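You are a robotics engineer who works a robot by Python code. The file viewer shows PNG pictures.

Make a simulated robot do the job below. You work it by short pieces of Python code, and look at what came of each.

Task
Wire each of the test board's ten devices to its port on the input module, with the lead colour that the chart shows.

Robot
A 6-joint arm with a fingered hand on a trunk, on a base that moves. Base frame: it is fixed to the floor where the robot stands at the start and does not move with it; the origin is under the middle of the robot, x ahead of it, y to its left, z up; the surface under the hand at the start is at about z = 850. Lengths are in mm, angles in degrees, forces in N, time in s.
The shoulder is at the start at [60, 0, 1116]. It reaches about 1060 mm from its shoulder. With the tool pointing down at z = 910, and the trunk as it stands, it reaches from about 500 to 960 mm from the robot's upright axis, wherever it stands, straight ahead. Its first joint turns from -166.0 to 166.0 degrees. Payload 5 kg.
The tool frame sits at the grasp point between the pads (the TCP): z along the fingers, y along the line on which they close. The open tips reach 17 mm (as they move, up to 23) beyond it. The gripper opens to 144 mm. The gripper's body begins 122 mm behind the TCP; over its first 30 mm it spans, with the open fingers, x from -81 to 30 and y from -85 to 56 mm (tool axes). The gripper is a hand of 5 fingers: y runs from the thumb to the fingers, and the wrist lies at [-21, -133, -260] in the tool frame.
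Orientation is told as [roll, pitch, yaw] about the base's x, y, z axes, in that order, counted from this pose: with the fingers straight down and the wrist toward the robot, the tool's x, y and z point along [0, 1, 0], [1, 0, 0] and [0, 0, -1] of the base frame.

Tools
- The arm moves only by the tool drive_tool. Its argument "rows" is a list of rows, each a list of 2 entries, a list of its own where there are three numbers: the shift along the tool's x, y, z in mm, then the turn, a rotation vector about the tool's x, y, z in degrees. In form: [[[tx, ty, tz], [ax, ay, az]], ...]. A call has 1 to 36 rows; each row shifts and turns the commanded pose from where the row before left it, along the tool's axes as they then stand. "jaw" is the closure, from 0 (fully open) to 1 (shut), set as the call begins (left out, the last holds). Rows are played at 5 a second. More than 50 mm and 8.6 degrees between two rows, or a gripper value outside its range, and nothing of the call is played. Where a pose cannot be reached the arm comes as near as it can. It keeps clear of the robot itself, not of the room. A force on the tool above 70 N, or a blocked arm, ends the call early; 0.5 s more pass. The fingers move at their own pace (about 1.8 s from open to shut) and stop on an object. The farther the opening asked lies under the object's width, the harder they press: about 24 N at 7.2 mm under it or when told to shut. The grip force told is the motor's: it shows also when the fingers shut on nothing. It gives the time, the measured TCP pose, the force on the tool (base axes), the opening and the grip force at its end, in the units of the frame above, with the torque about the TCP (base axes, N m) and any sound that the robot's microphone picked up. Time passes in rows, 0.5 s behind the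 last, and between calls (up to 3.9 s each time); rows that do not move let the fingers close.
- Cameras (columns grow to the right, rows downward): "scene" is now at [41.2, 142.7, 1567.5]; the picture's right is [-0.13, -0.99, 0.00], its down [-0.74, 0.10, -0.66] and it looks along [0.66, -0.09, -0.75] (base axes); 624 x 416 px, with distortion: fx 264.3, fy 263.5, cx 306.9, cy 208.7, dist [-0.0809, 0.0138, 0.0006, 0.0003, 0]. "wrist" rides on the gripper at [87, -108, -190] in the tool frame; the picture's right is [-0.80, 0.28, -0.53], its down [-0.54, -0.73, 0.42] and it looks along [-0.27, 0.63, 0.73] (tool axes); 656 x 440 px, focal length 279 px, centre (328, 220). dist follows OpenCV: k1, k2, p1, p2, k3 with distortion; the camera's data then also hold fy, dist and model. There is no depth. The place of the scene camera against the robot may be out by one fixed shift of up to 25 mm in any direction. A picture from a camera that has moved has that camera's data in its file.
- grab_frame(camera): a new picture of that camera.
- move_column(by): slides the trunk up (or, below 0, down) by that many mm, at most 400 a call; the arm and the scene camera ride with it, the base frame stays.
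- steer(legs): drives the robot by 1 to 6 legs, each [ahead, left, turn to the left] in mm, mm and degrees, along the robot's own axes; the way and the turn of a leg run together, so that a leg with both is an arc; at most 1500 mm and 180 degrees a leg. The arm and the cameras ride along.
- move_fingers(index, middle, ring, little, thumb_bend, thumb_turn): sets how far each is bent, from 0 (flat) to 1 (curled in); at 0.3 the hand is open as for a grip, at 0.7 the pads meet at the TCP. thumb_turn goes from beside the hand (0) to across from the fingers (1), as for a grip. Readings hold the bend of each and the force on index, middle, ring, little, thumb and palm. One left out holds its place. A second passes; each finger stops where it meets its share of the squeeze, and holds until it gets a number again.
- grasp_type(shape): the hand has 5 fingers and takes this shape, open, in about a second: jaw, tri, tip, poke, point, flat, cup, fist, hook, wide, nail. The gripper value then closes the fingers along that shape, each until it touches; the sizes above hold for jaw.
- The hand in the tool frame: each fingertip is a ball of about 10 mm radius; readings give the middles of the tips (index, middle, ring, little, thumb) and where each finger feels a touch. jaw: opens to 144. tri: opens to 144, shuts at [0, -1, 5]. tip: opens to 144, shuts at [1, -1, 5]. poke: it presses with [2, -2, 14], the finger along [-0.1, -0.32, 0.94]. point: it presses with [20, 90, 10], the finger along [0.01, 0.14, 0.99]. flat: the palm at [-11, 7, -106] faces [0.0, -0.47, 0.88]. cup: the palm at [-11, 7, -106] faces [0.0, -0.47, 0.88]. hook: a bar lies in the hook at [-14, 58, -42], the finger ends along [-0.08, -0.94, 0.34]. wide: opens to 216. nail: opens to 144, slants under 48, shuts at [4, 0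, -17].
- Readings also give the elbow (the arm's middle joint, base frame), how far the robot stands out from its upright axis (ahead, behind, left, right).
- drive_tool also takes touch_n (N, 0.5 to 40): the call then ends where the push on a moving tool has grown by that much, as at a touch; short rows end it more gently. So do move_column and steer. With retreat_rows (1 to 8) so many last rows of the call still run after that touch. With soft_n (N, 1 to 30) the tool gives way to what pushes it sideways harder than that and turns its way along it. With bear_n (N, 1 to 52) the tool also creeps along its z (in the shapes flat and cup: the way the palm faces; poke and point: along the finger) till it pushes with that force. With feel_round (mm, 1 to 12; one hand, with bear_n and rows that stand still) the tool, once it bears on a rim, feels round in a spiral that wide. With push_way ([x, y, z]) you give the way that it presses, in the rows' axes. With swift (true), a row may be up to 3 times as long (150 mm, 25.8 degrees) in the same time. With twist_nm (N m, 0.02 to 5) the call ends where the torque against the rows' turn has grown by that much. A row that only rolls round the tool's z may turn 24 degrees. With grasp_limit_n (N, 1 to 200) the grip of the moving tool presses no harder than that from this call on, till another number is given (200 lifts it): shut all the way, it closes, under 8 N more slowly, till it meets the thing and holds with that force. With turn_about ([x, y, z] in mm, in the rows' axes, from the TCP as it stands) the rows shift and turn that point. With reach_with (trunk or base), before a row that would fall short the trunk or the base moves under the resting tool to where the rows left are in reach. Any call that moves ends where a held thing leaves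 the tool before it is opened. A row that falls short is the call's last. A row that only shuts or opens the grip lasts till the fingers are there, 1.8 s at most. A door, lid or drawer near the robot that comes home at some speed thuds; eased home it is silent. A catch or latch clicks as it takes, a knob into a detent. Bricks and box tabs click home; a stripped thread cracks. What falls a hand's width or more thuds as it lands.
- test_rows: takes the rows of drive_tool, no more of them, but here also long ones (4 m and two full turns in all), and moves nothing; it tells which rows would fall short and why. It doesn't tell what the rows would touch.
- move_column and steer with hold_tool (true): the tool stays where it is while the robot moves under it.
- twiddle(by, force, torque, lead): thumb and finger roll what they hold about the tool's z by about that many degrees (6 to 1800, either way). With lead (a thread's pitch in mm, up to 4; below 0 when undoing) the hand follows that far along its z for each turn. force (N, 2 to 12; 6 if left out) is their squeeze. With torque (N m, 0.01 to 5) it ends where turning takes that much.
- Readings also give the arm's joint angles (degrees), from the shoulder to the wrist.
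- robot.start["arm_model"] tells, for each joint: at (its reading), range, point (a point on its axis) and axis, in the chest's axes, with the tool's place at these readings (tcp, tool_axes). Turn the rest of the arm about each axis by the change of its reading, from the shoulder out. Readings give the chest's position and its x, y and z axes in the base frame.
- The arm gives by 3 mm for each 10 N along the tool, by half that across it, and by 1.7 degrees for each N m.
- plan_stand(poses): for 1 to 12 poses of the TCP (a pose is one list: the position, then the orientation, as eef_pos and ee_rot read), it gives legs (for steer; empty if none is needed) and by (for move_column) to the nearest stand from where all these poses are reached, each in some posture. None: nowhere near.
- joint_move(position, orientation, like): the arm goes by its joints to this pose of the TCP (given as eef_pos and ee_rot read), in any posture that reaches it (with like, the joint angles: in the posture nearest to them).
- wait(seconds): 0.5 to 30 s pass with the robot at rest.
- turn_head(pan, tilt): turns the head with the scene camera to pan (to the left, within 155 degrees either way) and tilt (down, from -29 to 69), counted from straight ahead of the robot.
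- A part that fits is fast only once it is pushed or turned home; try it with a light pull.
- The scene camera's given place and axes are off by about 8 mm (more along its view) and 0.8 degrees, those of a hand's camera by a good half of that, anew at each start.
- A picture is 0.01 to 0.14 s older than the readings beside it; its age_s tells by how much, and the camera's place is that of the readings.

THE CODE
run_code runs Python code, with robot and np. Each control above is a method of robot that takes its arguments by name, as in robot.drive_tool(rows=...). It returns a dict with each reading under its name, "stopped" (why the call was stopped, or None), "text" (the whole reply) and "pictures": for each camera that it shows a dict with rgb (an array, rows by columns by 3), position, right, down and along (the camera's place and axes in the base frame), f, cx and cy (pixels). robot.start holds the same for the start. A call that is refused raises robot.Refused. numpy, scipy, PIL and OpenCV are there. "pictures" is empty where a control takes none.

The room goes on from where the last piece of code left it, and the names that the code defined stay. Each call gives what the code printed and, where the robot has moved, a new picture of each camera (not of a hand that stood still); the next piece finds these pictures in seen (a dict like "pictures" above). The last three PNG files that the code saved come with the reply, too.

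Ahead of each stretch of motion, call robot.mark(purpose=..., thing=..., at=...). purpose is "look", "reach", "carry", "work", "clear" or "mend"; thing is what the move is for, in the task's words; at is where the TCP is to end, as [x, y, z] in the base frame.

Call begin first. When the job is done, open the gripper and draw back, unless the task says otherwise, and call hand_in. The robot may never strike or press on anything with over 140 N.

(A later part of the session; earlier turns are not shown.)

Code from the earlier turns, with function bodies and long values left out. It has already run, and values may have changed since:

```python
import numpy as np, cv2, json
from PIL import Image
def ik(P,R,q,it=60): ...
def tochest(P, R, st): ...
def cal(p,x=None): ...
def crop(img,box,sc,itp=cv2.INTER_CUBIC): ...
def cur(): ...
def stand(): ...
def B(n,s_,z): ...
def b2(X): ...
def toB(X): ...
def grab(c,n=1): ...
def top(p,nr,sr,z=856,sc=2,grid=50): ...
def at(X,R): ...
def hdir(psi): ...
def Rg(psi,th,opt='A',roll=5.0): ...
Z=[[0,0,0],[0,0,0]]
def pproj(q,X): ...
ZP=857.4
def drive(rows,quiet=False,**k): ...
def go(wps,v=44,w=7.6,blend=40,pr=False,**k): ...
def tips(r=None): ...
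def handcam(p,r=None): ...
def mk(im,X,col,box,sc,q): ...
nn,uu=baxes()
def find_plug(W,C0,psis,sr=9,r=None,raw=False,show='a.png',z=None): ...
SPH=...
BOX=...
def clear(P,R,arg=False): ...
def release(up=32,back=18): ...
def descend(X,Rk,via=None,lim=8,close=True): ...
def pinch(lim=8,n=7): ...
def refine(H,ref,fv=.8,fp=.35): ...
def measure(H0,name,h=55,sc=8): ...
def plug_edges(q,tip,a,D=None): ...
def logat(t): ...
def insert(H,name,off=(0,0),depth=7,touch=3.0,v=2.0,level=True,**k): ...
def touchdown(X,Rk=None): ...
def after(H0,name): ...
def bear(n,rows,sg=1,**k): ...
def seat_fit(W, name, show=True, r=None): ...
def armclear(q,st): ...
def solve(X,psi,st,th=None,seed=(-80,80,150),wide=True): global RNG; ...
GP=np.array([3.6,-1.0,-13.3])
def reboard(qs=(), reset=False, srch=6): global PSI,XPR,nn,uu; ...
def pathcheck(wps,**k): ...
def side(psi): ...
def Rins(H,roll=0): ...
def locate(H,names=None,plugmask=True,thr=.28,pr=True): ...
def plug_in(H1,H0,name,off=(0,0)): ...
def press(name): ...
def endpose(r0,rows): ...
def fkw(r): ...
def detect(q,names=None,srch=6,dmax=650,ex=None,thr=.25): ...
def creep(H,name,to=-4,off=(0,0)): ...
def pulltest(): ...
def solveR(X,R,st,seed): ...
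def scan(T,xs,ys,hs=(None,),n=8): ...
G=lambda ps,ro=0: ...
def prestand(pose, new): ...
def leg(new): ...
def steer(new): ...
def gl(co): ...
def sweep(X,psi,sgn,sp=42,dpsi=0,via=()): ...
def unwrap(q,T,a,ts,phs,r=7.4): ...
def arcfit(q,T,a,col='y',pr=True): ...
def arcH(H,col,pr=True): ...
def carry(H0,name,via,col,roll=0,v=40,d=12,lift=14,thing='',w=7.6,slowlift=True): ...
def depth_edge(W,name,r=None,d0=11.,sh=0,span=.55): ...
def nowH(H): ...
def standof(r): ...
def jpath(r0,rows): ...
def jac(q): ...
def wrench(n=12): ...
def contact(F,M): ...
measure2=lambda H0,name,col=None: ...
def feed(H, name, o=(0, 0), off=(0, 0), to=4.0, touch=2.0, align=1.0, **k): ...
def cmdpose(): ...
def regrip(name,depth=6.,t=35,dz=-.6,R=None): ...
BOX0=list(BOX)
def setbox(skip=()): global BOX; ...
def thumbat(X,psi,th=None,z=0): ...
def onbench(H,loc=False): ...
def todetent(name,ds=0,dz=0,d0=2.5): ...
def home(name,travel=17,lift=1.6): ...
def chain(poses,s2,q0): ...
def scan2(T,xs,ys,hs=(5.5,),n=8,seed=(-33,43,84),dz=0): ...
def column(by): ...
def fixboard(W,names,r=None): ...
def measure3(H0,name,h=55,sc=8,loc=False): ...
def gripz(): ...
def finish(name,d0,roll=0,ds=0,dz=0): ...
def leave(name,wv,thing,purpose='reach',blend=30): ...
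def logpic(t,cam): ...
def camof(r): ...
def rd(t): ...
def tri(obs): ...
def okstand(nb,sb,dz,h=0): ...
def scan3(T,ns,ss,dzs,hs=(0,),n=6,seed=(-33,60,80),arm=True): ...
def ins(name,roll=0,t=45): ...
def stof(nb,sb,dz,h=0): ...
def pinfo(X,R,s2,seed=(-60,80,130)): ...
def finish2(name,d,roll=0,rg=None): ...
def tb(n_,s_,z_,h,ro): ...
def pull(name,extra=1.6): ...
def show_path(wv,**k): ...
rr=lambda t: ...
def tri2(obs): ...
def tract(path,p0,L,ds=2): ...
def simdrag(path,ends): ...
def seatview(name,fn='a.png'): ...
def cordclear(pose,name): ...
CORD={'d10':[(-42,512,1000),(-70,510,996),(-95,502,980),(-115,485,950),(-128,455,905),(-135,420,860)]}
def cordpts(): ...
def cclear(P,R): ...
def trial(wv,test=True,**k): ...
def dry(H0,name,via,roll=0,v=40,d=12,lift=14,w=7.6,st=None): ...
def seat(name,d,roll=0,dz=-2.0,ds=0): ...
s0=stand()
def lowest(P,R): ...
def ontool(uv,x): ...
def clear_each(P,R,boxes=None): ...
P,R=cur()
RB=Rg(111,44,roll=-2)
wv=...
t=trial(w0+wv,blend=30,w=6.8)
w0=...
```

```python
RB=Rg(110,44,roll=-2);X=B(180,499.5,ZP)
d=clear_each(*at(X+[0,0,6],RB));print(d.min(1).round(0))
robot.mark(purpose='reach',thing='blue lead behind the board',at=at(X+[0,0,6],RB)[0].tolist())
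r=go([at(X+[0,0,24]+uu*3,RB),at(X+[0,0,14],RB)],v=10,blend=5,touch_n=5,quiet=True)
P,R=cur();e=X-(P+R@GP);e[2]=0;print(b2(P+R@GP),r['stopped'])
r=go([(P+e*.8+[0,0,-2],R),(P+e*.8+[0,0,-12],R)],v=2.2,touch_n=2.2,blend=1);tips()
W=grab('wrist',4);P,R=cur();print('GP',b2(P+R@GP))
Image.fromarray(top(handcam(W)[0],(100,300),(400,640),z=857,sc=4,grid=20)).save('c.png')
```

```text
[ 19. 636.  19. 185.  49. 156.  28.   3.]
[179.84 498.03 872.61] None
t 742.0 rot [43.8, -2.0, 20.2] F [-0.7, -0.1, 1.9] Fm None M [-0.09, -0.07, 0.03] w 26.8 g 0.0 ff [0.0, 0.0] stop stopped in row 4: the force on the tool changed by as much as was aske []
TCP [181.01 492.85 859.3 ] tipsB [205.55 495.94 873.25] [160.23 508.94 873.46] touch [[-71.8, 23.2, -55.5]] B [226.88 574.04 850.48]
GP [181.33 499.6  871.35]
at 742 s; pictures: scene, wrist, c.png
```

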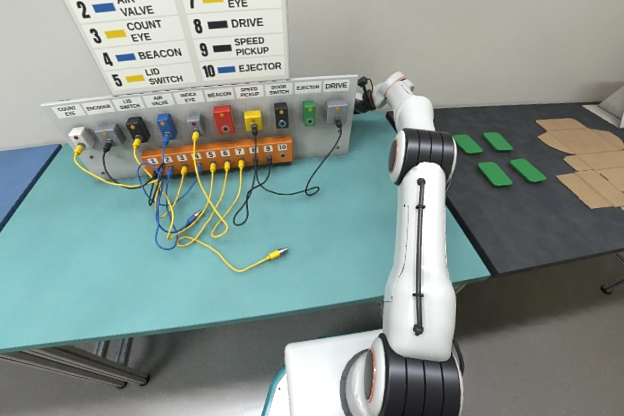

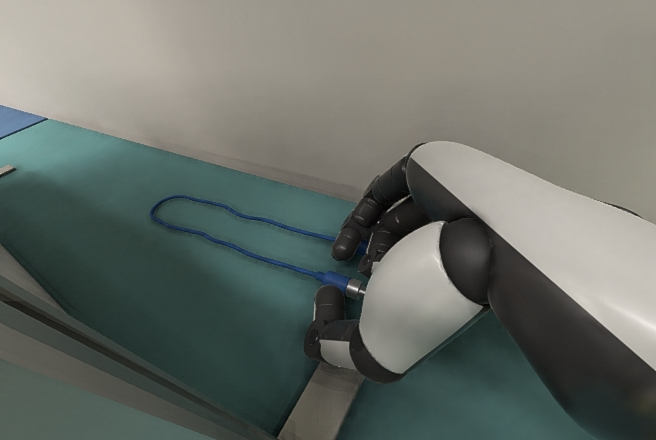

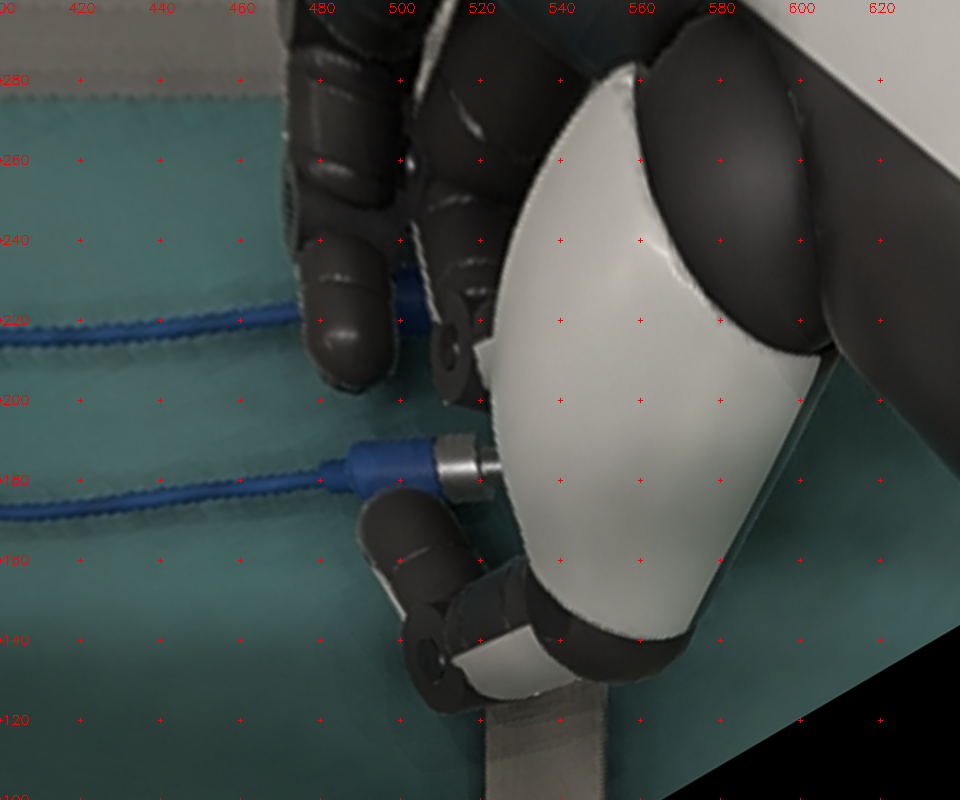

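```python
SPH=np.vstack([SPH,[[-64,20,-63,11]]])
RB=Rg(112,39,roll=-2);X=B(181,510,ZP);print(clear_each(*at(X+[0,0,7],RB)).min(1).round(0),pinfo(X+[0,0,7],RB,stand(),seed=(20,80,-50)))
r=go([at(X+[0,0,13],RB)],v=5,w=2.2,quiet=True)
P,R=cur();e=X-(P+R@GP);e[2]=0;print(b2(P+R@GP),r['stopped'])
r=go([(P+e*.8+[0,0,-1.5],R),(P+e*.8+[0,0,-10],R)],v=1.8,touch_n=2.0,blend=1);tips()
W=grab('wrist',4);P,R=cur();print('GP',b2(P+R@GP))
Image.fromarray(top(handcam(W)[0],(100,300),(400,640),z=857,sc=4,grid=20)).save('c.png')
```

```text
[ 18. 645.  17. 182.  47. 166.  27.   5.] [17, 59, 42, 31, 83, -62] e 0.000 sv 0.18 arm 60 hand 5
[179.2  511.35 869.72] None
t 744.7 rot [39.4, -2.3, 21.7] F [0.3, -0.2, 0.5] Fm None M [0.03, -0.04, -0.03] w 25.3 g 0.0 ff [1.2, 0.0] stop stopped in row 5: the force on the tool changed by as much as was aske []
TCP [180.33 503.33 854.6 ] tipsB [204.24 504.   868.75] [159.55 518.85 869.37] touch [[-4.6, 41.8, -14.3]] B [223.65 503.78 864.4 ]
GP [180.48 509.19 867.11]
at 745 s; pictures: scene, wrist, c.png
```

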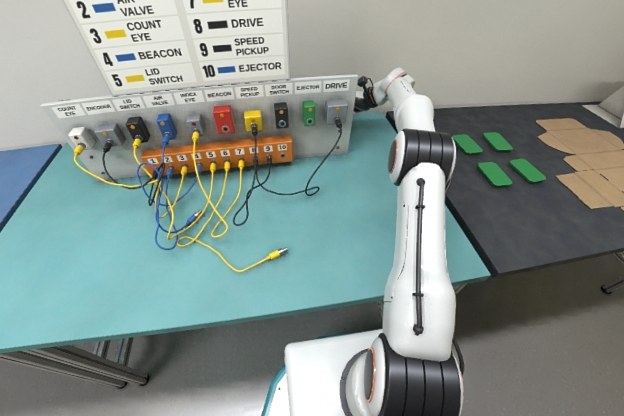

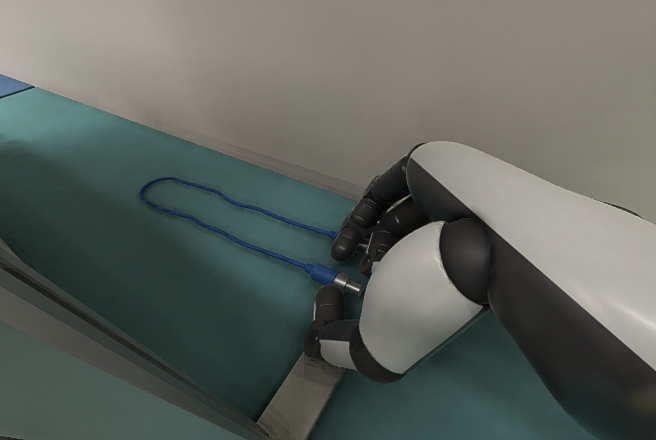

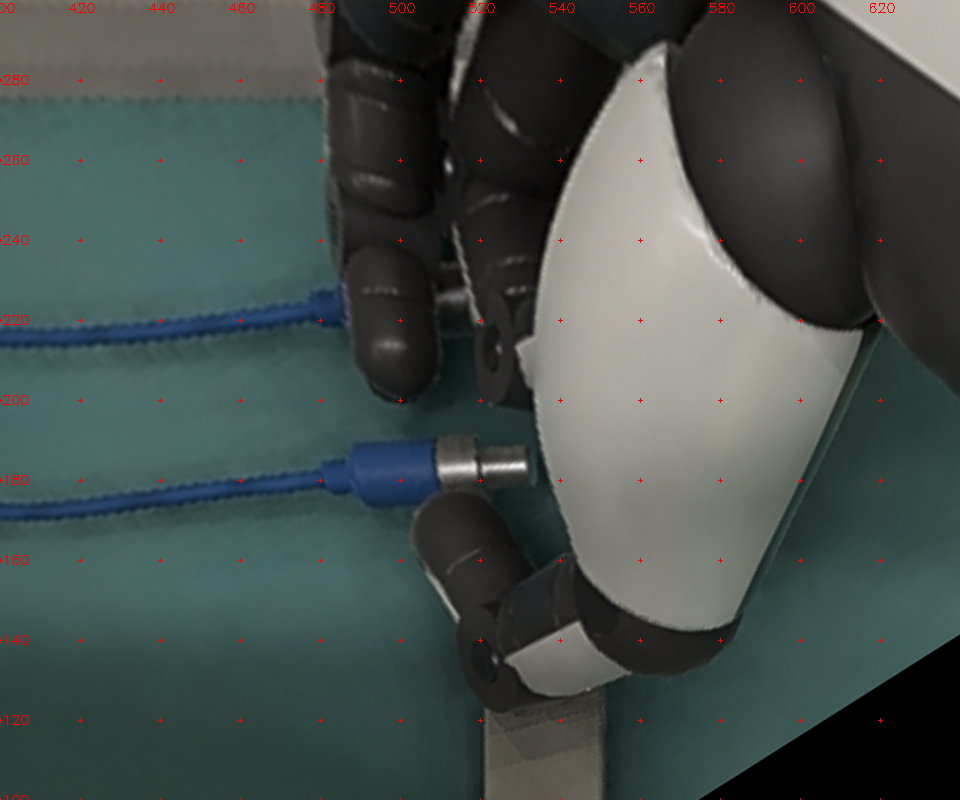

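```python
r=drive([Z]*6,jaw=1.0,grasp_limit_n=8);tips()
W=grab('wrist',4);Image.fromarray((255*(crop(W['rgb'],(270,210,400,330),7)/255.)**.7).astype(np.uint8)).save('a.png')
Image.fromarray(top(handcam(W)[0],(100,300),(400,640),z=857,sc=4,grid=20)).save('c.png')
```

```text
t 746.8 rot [39.4, -2.2, 21.8] F [0.1, -0.1, 0.9] Fm [0.16, -0.1, 1.49] M [0.01, 0.0, 0.01] w 7.1 g 3.8 ff [2.8, 3.3] stop  []
TCP [180.41 503.54 854.7 ] tipsB [193.04 506.53 871.34] [165.87 517.08 869.39] touch [[-1.6, 3.9, -7.4], [-2.4, -9.5, -5.6]] B [185.66 508.18 859.55] [172.74 511.45 857.14]
at 747 s; pictures: scene, wrist, a.png, c.png
```

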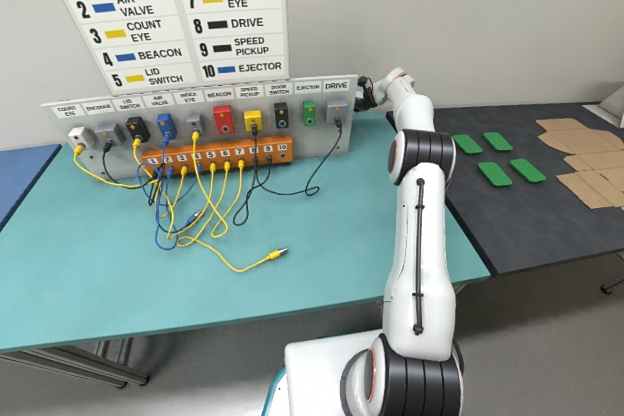

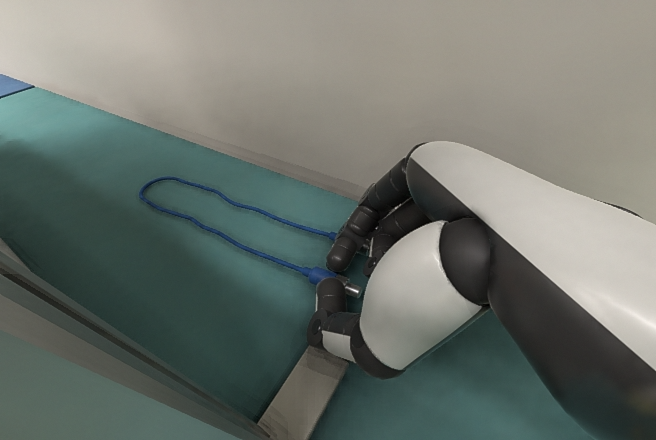

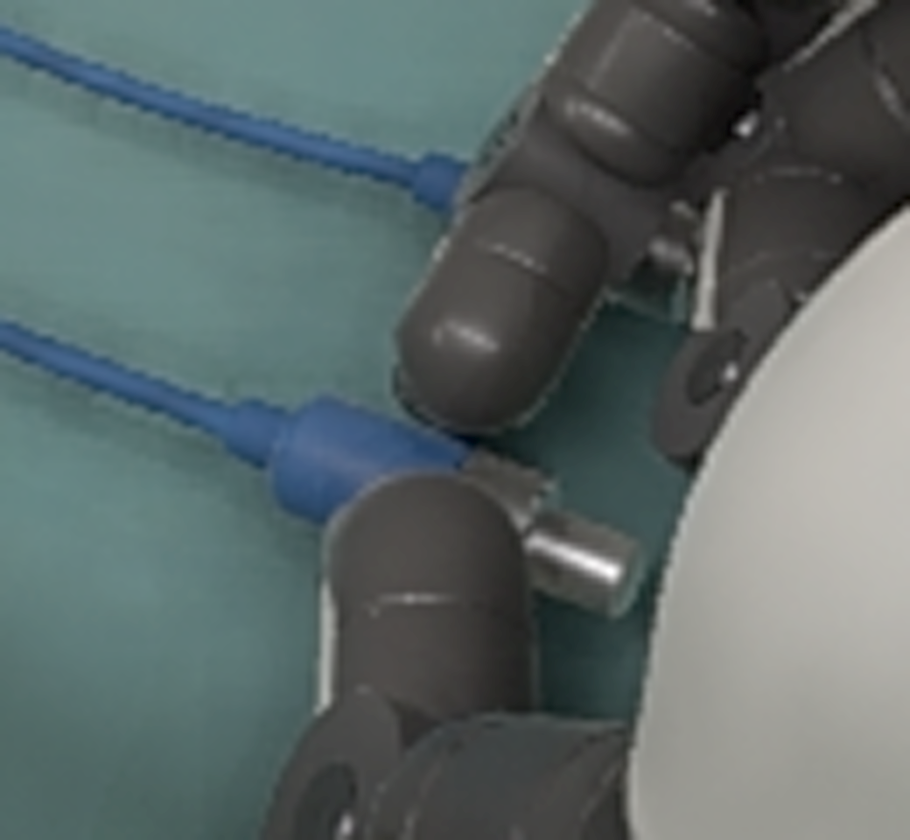

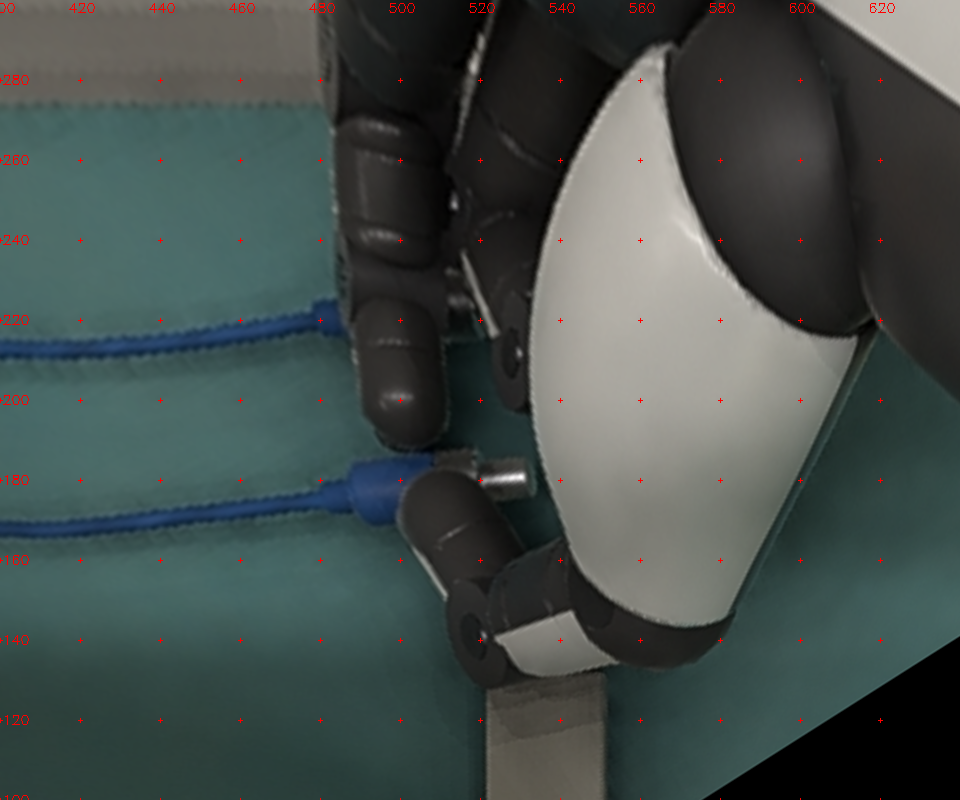

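```python
P,R=cur();z0=(P+R@GP)[2]+.5;Rb=lambda h:Rg(h,39,roll=-2)
wps=[at(B(177,550,z0),Rb(106)),at(B(165,620,z0),Rb(96)),at(B(105,700,z0),Rb(86)),at(B(-40,715,z0-.5),Rb(78)),at(B(-190,668,z0-1.3),Rb(75))]
t=trial(wps,v=22,w=4.5,blend=25)
if 'every row' in t['text']:
    robot.mark(purpose='carry',thing='blue lead, out from behind the board',at=wps[-1][0].tolist())
    r=go(wps,v=22,w=4.5,blend=25);tips()
    W=grab('wrist',3);S=grab('scene',3)
    Image.fromarray(top(handcam(W)[0],(-300,280),(400,820),z=854,sc=2,grid=50)).save('c.png')
    Image.fromarray(top(S,(-400,280),(350,820),z=854,sc=1.7,grid=50)).save('b.png')
```

```text
n 25 end q [53.0, 0.0, 132.0, 53.0, 64.0, -86.0] max err 0.0 min sv 0.19 max dq 5.2 qmin [18.0, 0.0, 45.0, 32.0, 60.0, -86.0] qmax [53.0, 58.0, 132.0, 54.0, 82.0, -60.0]
clear [7, 9, 16, 29, 44, 53, 66, 80, 93, 93, 93, 93, 93, 92, 92, 92, 92, 92, 92, 92, 92, 92, 92, 91, 91] 
cord [138, 143, 148, 155, 163, 170, 175, 182, 190, 198, 201, 202, 203, 205, 208, 213, 215, 211, 207, 204, 203, 201, 201, 203, 203] 
dq [2, 3, 3, 2, 2, 3, 3, 3, 3, 3, 4, 5, 4, 4, 4, 4, 3, 4, 3, 3, 3, 3, 3, 3, 1]
every row is in reach

t 749.9 rot [39.0, -2.2, -6.1] F [0.0, -0.4, 0.9] Fm None M [-0.01, -0.02, 0.02] w 0.4 g 6.2 ff [0.0, 0.0] stop stopped in row 14: the held thing left the tool; the commanded pose is []
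TCP [ 69.28 698.23 858.2 ] tipsB [ 73.09 705.23 876.12] [ 54.61 705.   874.43] touch [] B
at 751 s; pictures: scene, wrist, c.png, b.png
```

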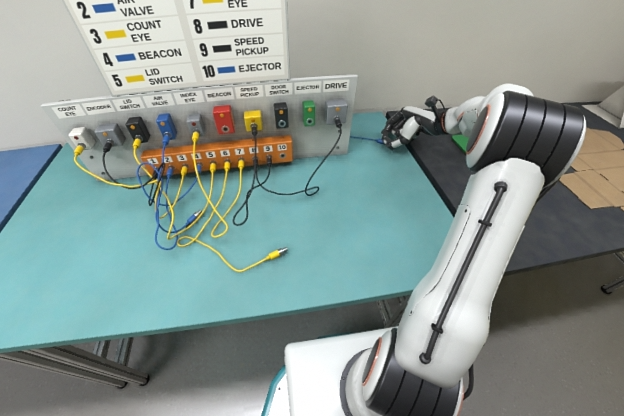

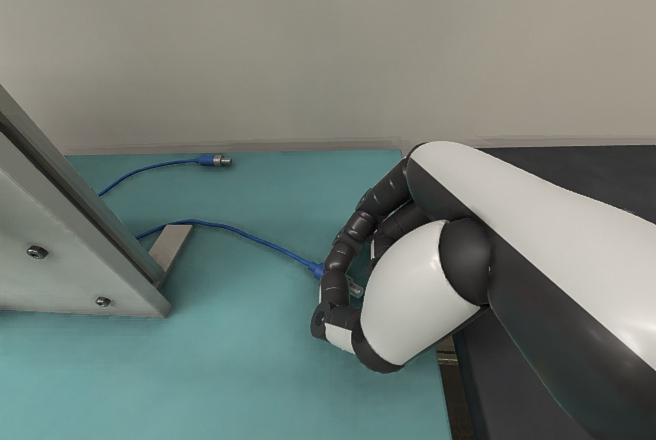

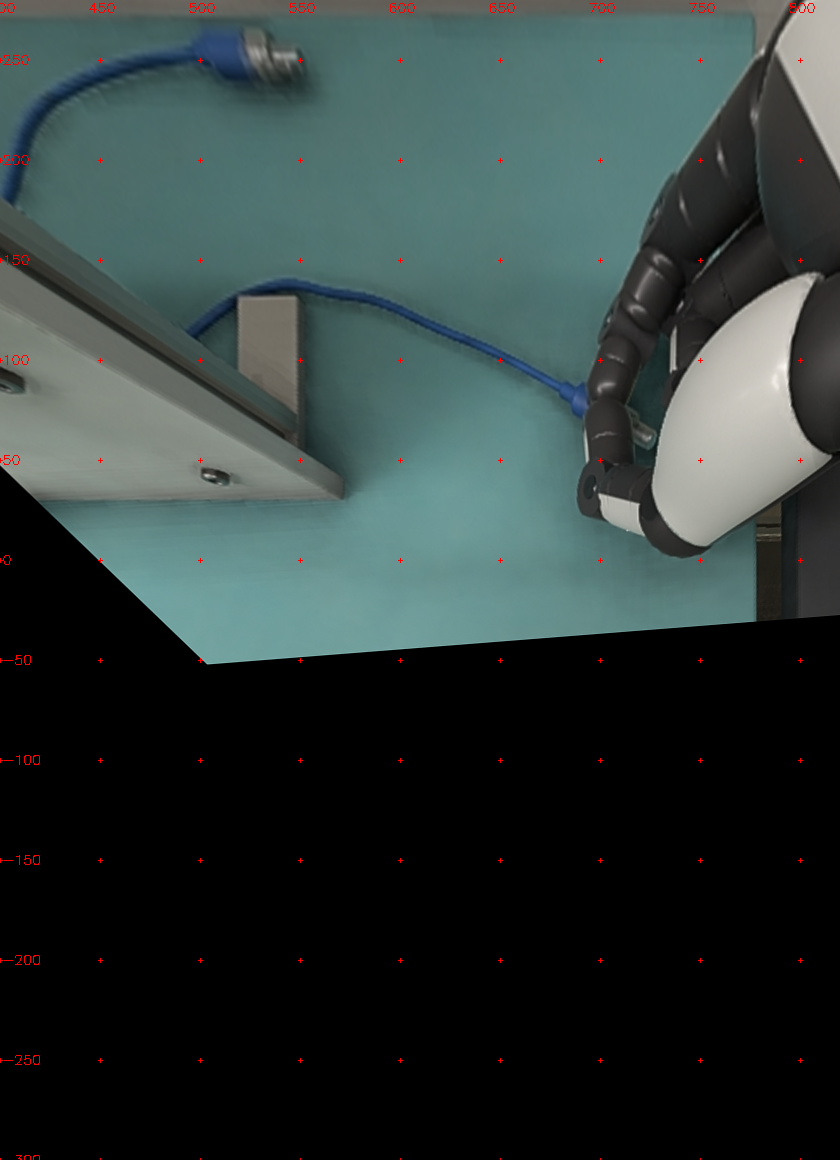

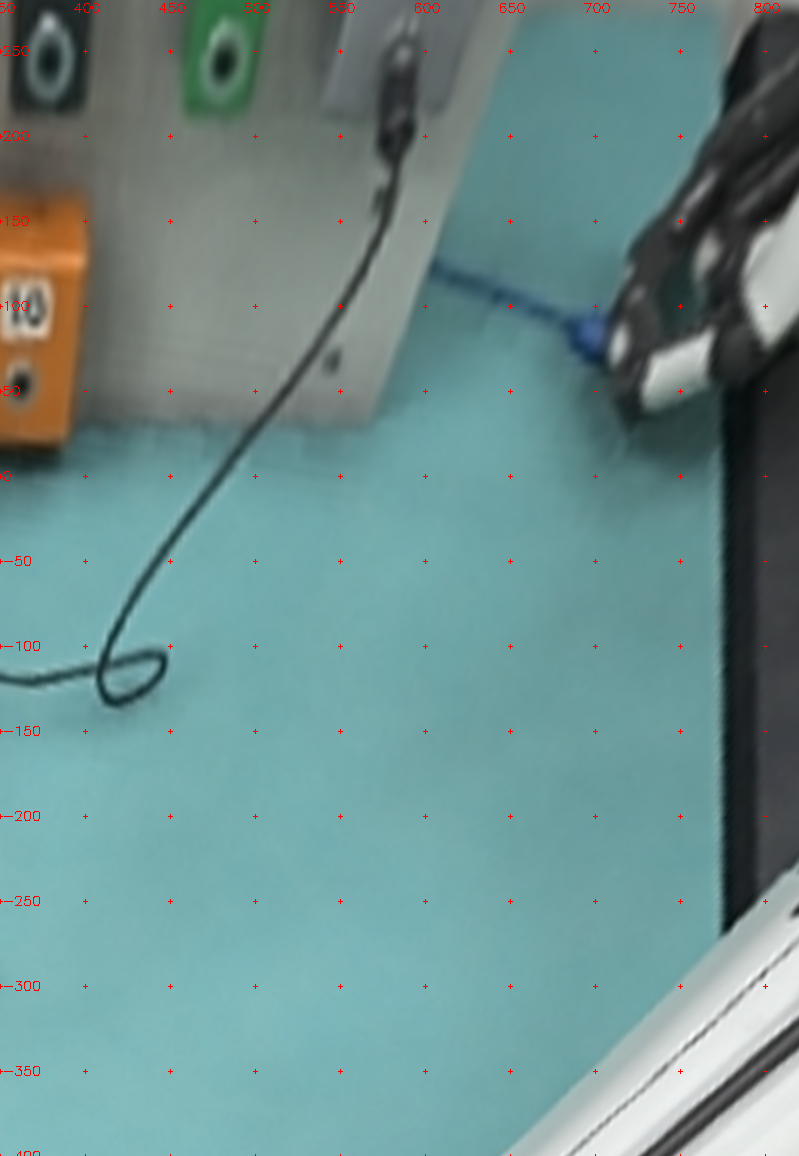

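```python
Bh=B(73,702,ZP);Rk=Rg(68,24,roll=0);print(pinfo(Bh,Rk,stand(),seed=(20,60,-20)))
robot.mark(purpose='mend',thing='blue plug that slipped from the nails',at=at(Bh,Rk)[0].tolist())
r=go([at(Bh+[0,0,20],Rk)],v=10,w=5.5,jaw=.82);tips()
W=grab('wrist',4);C,ps=find_plug(W,Bh,np.arange(-135,-100,3.),sr=9)
Image.fromarray(top(handcam(W)[0],(0,160),(600,800),z=857,sc=4,grid=20)).save('c.png')
```

```text
[27, 25, 94, 35, 34, -34] e 0.000 sv 0.22 arm 118 hand 75
t 752.3 rot [24.3, 0.3, -22.3] F [-0.4, 0.2, 0.2] Fm None M [0.0, -0.04, -0.01] w 27.3 g 0.1 ff [0.1, 0.0] stop  []
TCP [ 76.6  699.52 862.8 ] tipsB [ 95.6  714.91 877.95] [ 51.77 691.95 880.4 ] touch [] B
plug [ 77.97 697.48 857.4 ] psi -113.6 score 0.60
at 752 s; pictures: scene, wrist, a.png, c.png
```

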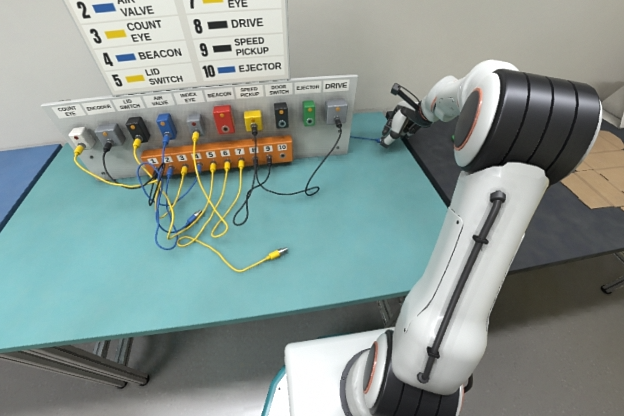

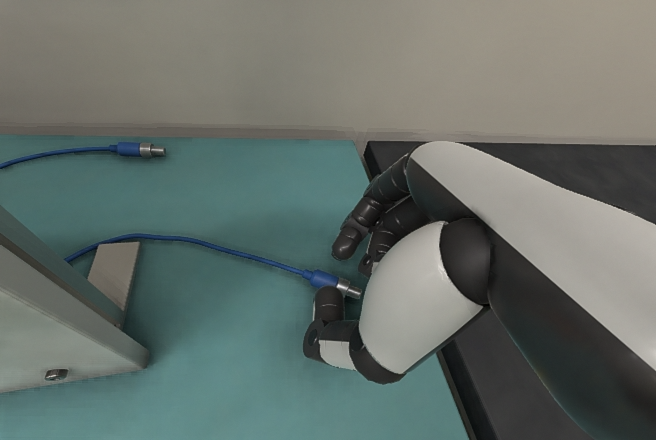

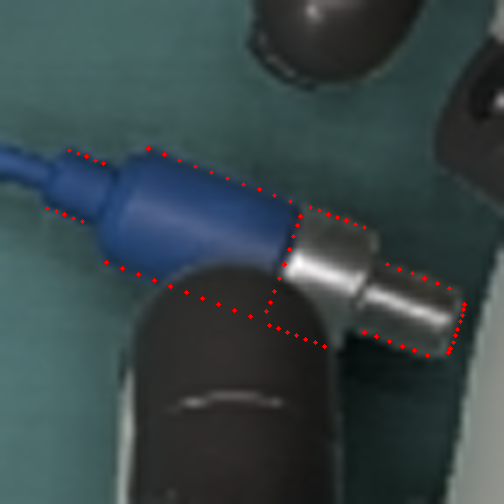

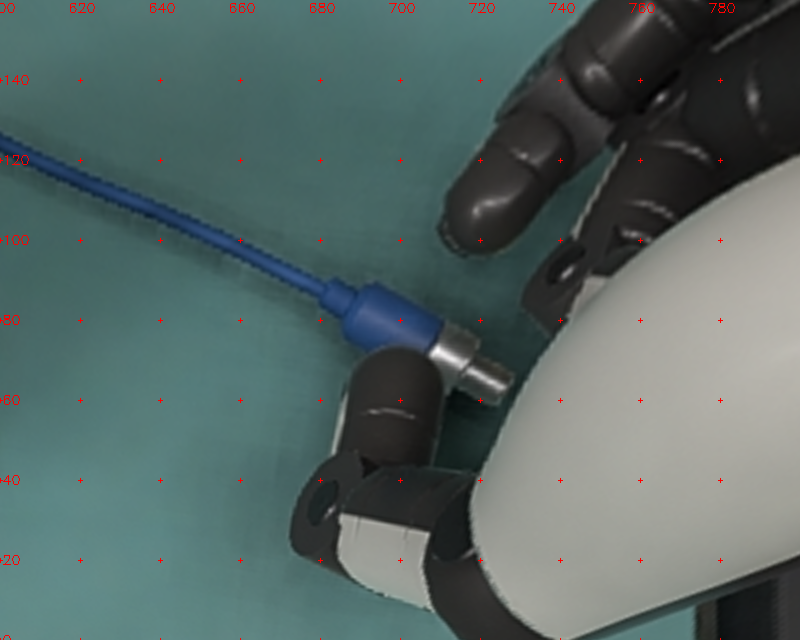

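```python
Rk=G(63.5,0)
descend(C+hdir(ps)*1.5,Rk,close=False)
pinch(13,7)
W=grab('wrist',3);Image.fromarray((255*(crop(W['rgb'],(270,210,400,330),7)/255.)**.7).astype(np.uint8)).save('a.png')
P,R=cur()
wps=[(P+[0,0,16],R),at(B(10,735,900),G(66,3)),at(B(-160,765,920),G(74,4)),at(B(-500,800,925),G(92,2))]
t=trial(wps,v=28,w=5,blend=25)
```

```text
t 754.8 rot [21.6, -0.2, -26.2] F [0.3, 0.4, 2.1] Fm None M [-0.03, 0.0, -0.01] w 27.8 g 0.1 ff [0.2, 0.7] stop stopped in row 5: the force on the tool changed by as much as was aske []
TCP [ 78.31 698.37 844.8 ] tipsB [ 96.49 714.33 860.37] [ 54.35 688.34 862.38] touch [[-2.2, -15.8, -6.5]] B [ 62.51 693.88 849.98]
t 757.1 rot [21.6, -0.2, -26.2] F [0.2, 0.6, 3.3] Fm [-0.31, 0.37, 2.98] M [-0.01, 0.01, 0.03] w 8.9 g 12.8 ff [11.2, 12.7] stop  []
TCP [ 77.87 698.73 843.3 ] tipsB [ 87.55 705.98 860.  ] [ 60.48 693.12 861.21] touch [[3.7, 5.6, -15.7], [2.1, -9.4, -16.6]] B [ 81.37 703.63 859.28] [ 67.64 697.33 859.47]
n 23 end q [93.0, -1.0, 115.0, 1.0, 106.0, -126.0] max err 0.0 min sv 0.2 max dq 5.4 qmin [25.0, -4.0, 94.0, 1.0, 31.0, -126.0] qmax [93.0, 23.0, 119.0, 28.0, 106.0, -19.0]
clear [57, 81, 107, 132, 158, 175, 179, 182, 185, 188, 189, 189, 190, 190, 190, 190, 190, 193, 198, 206, 216, 228, 234] 
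cord [122, 138, 158, 176, 189, 202, 218, 235, 247, 260, 273, 286, 297, 308, 321, 335, 350, 365, 382, 400, 418, 437, 446] 
dq [2, 3, 3, 4, 4, 5, 4, 4, 4, 4, 5, 5, 5, 5, 5, 5, 5, 5, 5, 5, 5, 5, 2]
every row is in reach
at 758 s; pictures: scene, wrist, a.png
```

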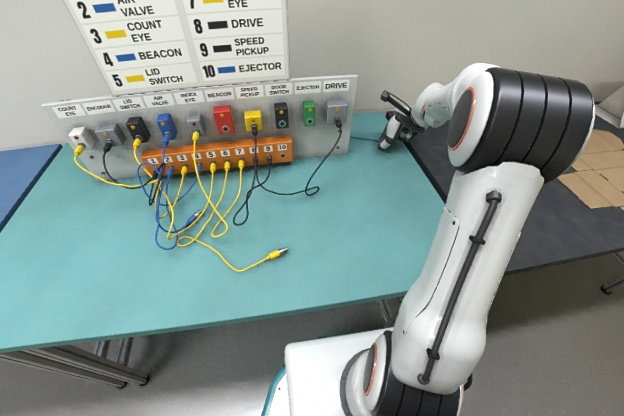

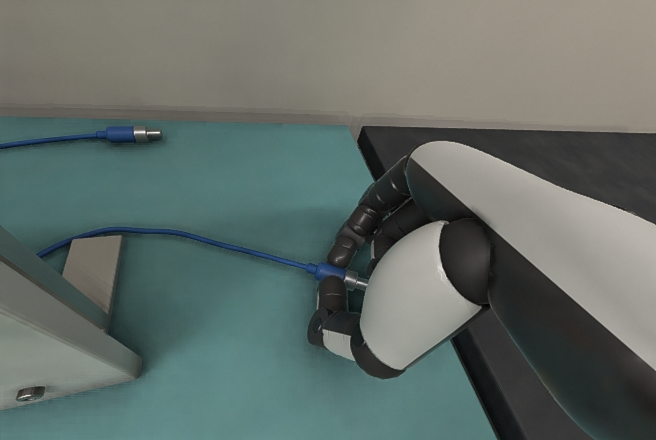

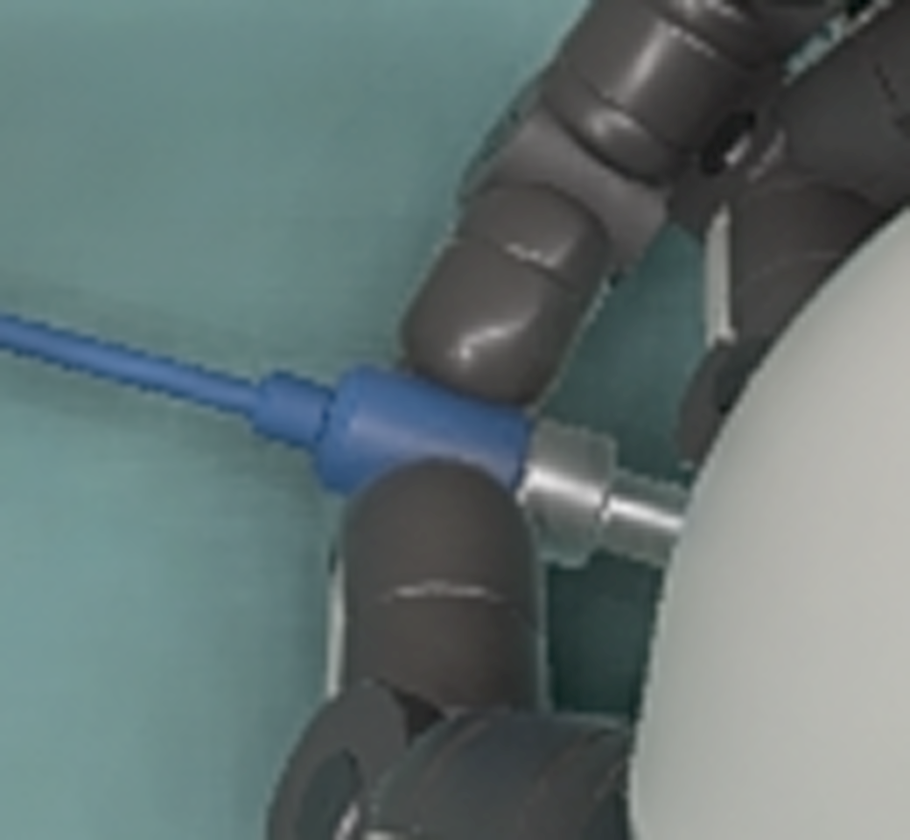

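```python
wps=[(P+[0,0,16],R),at(B(10,735,900),G(66,3)),at(B(-160,765,920),G(74,4)),at(B(-260,778,922),G(79,3))]
robot.mark(purpose='carry',thing='blue lead, out from behind the board',at=at(B(-500,800,925),G(92,2))[0].tolist())
r=go(wps,v=24,w=5,blend=25);tips()
W=grab('wrist',3);S=grab('scene',3)
Image.fromarray(top(handcam(W)[0],(-300,300),(400,820),z=854,sc=1.8,grid=50)).save('c.png')
```

```text
t 762.6 rot [22.1, 2.7, -11.2] F [-0.8, -0.3, -1.1] Fm None M [0.03, 0.03, 0.05] w 0.1 g 9.8 ff [0.0, 0.0] stop stopped in row 17: the held thing left the tool; the commanded pose is []
TCP [-261.58  776.84  906.4 ] tipsB [-252.28  780.12  922.05] [-271.19  777.43  924.82] touch [] B
at 766 s; pictures: scene, wrist, c.png
```

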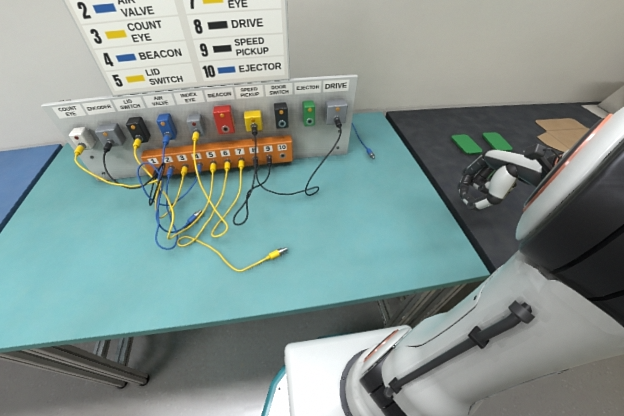

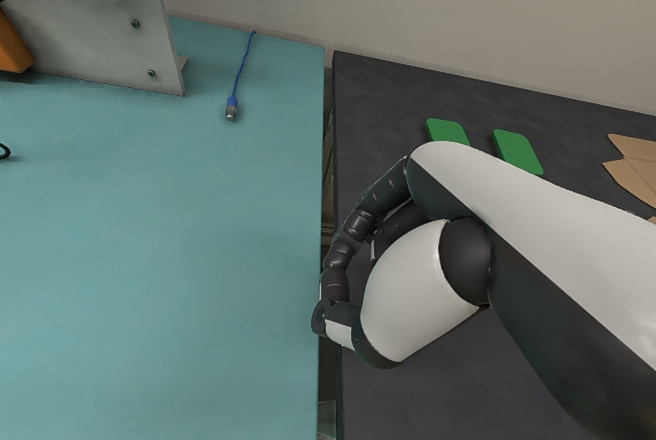

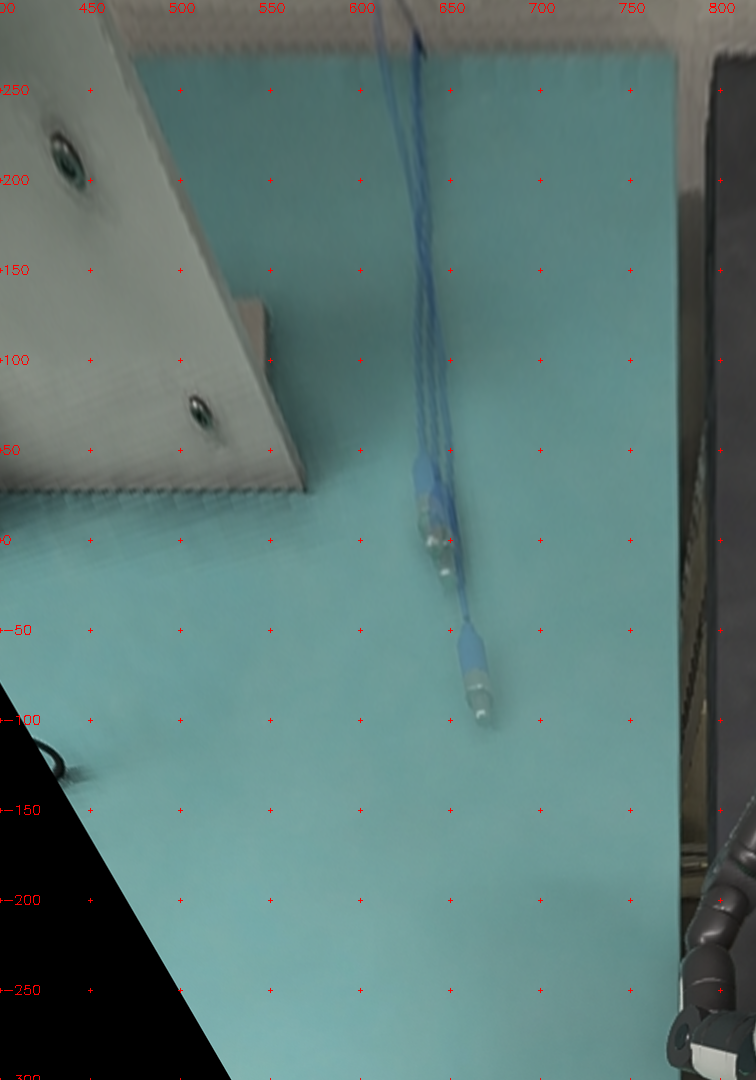

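```python
print(r['text'][:900])
W=grab('wrist',1);S=grab('scene',1);W2=grab('wrist',1)
a=top(handcam(W)[0],(-150,320),(520,800),z=854,sc=2,grid=50);b=top(handcam(W2)[0],(-150,320),(520,800),z=854,sc=2,grid=50)
Image.fromarray(np.hstack([a,b])).save('c.png')
Image.fromarray(crop(W2['rgb'],(170,10,350,140),7)).save('a.png')
Image.fromarray(crop(S['rgb'],(320,90,420,180),9)).save('b.png')
```

```text
time_s: 762.6
eef_pos: [639.3, -435.6, 906.4]
ee_rot: [22.1, 2.7, -11.2]
force: [-0.8, -0.3, -1.1]
moment: [0.03, 0.03, 0.05]
width: 0.1
grip_force: 9.8
shape: nail
bend: [0.75, 0.93, 0.95, 0.96, 0.58, 1.0]
finger forces: [0.0, 0.0, 0.1, 0.2, 0.0, 0.0]
fingertips: [[5.6, 9.1, -15.1], [-12.7, -5.8, -67.2], [-36.0, -9.8, -78.7], [-51.3, -11.6, -87.8], [3.7, -9.9, -17.9]]
joint angles: [61.8, -1.9, 0.0, 117.4, 25.0, 71.8, -80.0]
elbow: [292.0, -197.6, 1284.6]
joints allow a turn about the tool's z of: [170.0, -70.0]
trunk travel left (down, up): [-341.0, 249.0]
robot x, y, heading: [214.1, -176.9, 4.0]
stands out: [474.0, 319.0, 319.0, 424.0]
chest position: [216.7, -180.0, 932.0]
chest axes: [[0.9976, 0.0691, -0.0002], [-0.0691, 0.9976, 0.0005], [0.0003, -0.0005, 1.0]]
head pan, tilt: [-7.8, 48.6]
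stopped in row 17: the held thing left the tool; the commanded pose is now the measured one
at 771 s; pictures: c.png, a.png, b.png
```

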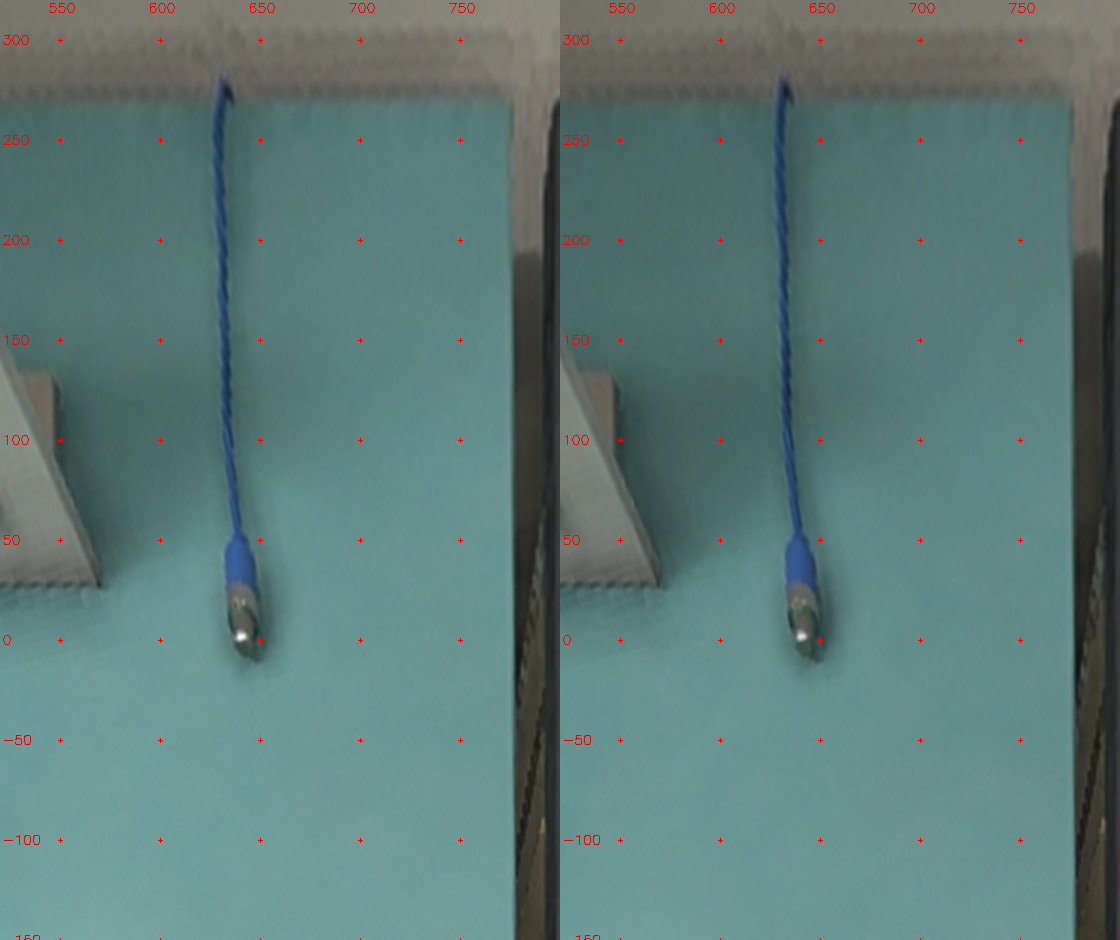

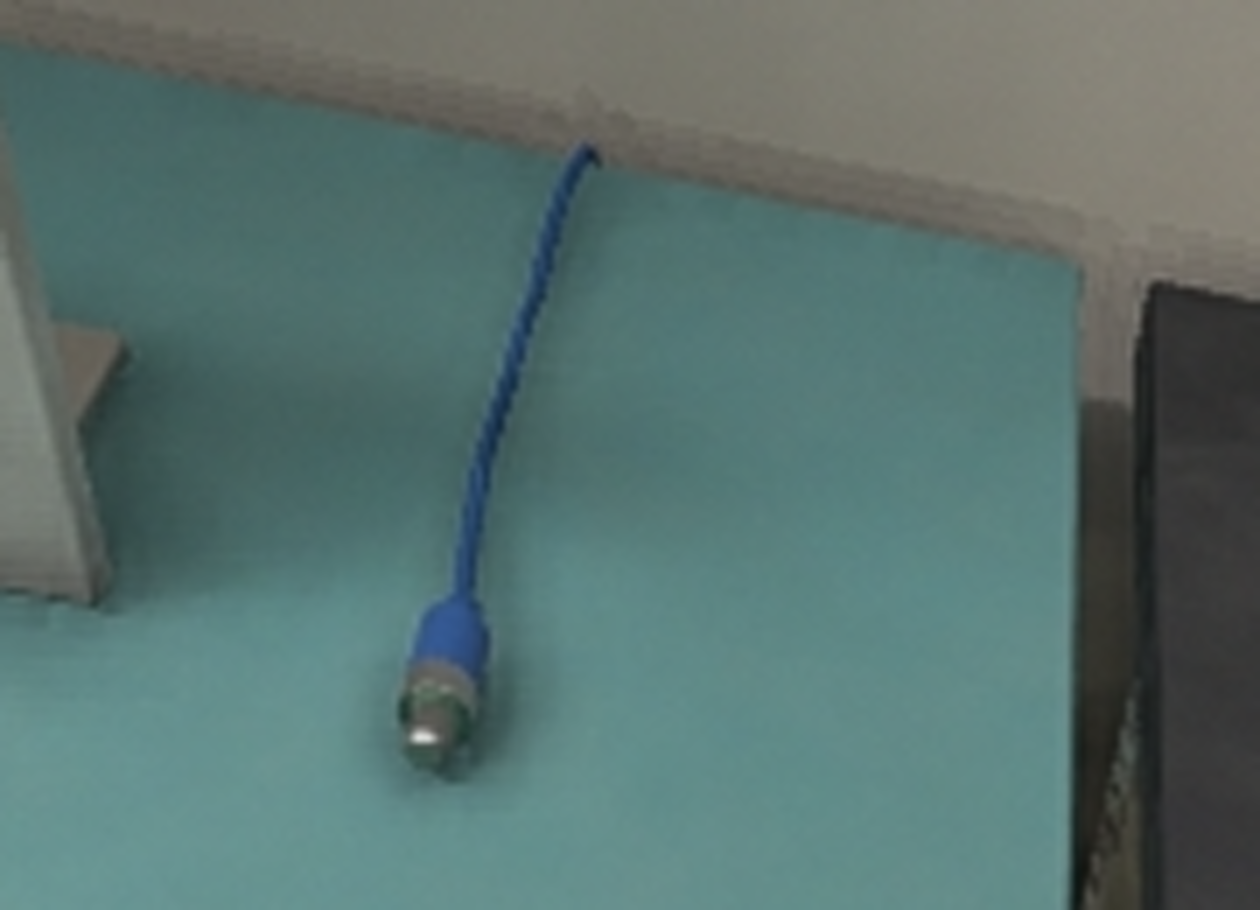

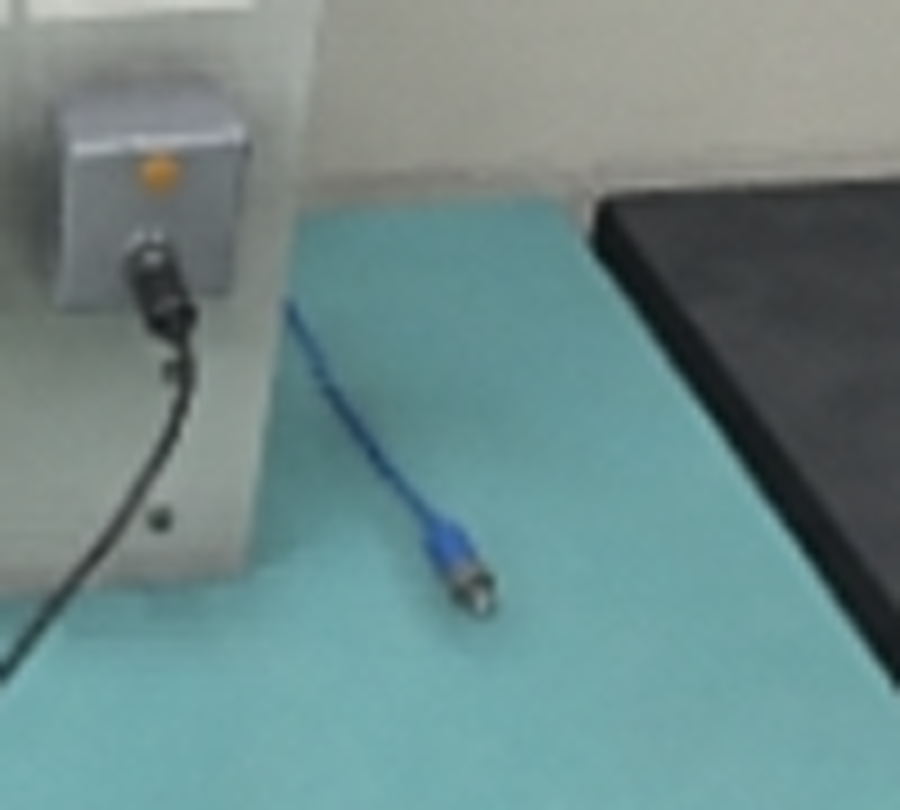

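```python
C,ps=find_plug(grab('wrist',3),B(30,641,ZP),np.arange(176,200,3.),sr=9)
Bh=C.copy();print(np.degrees(np.arctan2(1,1)))
BOX0[4]=((0,-180,982),(36,460,1058));BOX0.append(((0,483,980),(36,542,1038)));setbox()
S=grab('scene',4);q=cal(S);c=np.round(pproj(q,B(0,512,1010))[0]).astype(int);box=(c[0]-30,c[1]-25,c[0]+30,c[1]+25);im=crop(S['rgb'],box,12)
mk(im,np.array([B(n_,s_,z_) for n_ in(0,36) for s_ in(483,542) for z_ in(980,1038)]),(255,0,0),box,12,q);Image.fromarray(im).save('b.png')
for h in(20,26,32,38,44):
    for ro in(0,4,8):
        p=at(Bh,G(h,ro));print(h,ro,pinfo(Bh,G(h,ro),stand(),seed=(-20,40,40)),clear(*p,arg=True),int(cclear(*p)))
```

```text
plug [ 28.52 641.55 857.4 ] psi 187.6 score 0.62
45.0
20 0 [5, 13, 110, -63, 40, 104] e 0.000 sv 0.25 arm 21 hand -4 (-3.6, (np.int64(8), np.int64(25))) 26
20 4 [7, 14, 108, -54, 40, 96] e 0.000 sv 0.25 arm 32 hand 2 (2.2, (np.int64(0), np.int64(25))) 39
20 8 [9, 14, 106, -45, 40, 88] e 0.000 sv 0.26 arm 43 hand -1 (-1.4, (np.int64(0), np.int64(25))) 52
26 0 [7, 12, 111, -59, 34, 98] e 0.000 sv 0.21 arm 34 hand -4 (-3.6, (np.int64(8), np.int64(25))) 39
26 4 [9, 13, 109, -49, 34, 88] e 0.000 sv 0.22 arm 44 hand 5 (5.0, (np.int64(8), np.int64(25))) 51
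26 8 [11, 14, 107, -39, 36, 79] e 0.000 sv 0.24 arm 55 hand 7 (6.8, (np.int64(0), np.int64(25))) 63
32 0 [10, 12, 112, -53, 28, 90] e 0.000 sv 0.18 arm 48 hand -1 (-0.6, (np.int64(8), np.int64(25))) 48
32 4 [11, 12, 109, -41, 29, 78] e 0.000 sv 0.19 arm 56 hand 6 (6.4, (np.int64(8), np.int64(25))) 62
32 8 [13, 13, 107, -31, 32, 67] e 0.000 sv 0.22 arm 66 hand 15 (14.9, (np.int64(0), np.int64(25))) 75
38 0 [12, 11, 112, -44, 22, 78] e 0.000 sv 0.15 arm 61 hand 7 (7.1, (np.int64(8), np.int64(25))) 46
38 4 [13, 12, 110, -31, 26, 64] e 0.000 sv 0.17 arm 69 hand 11 (11.1, (np.int64(8), np.int64(25))) 60
38 8 [14, 14, 107, -21, 30, 54] e 0.000 sv 0.21 arm 77 hand 21 (21.0, (np.int64(8), np.int64(25))) 74
44 0 [14, 11, 112, -29, 18, 59] e 0.000 sv 0.12 arm 74 hand 17 (16.7, (np.int64(8), np.int64(25))) 46
44 4 [15, 13, 109, -17, 23, 47] e 0.000 sv 0.16 arm 81 hand 18 (18.2, (np.int64(8), np.int64(25))) 60
44 8 [16, 14, 106, -11, 29, 38] e 0.000 sv 0.20 arm 86 hand 25 (25.3, (np.int64(8), np.int64(25))) 74
at 779 s; pictures: a.png, b.png
```

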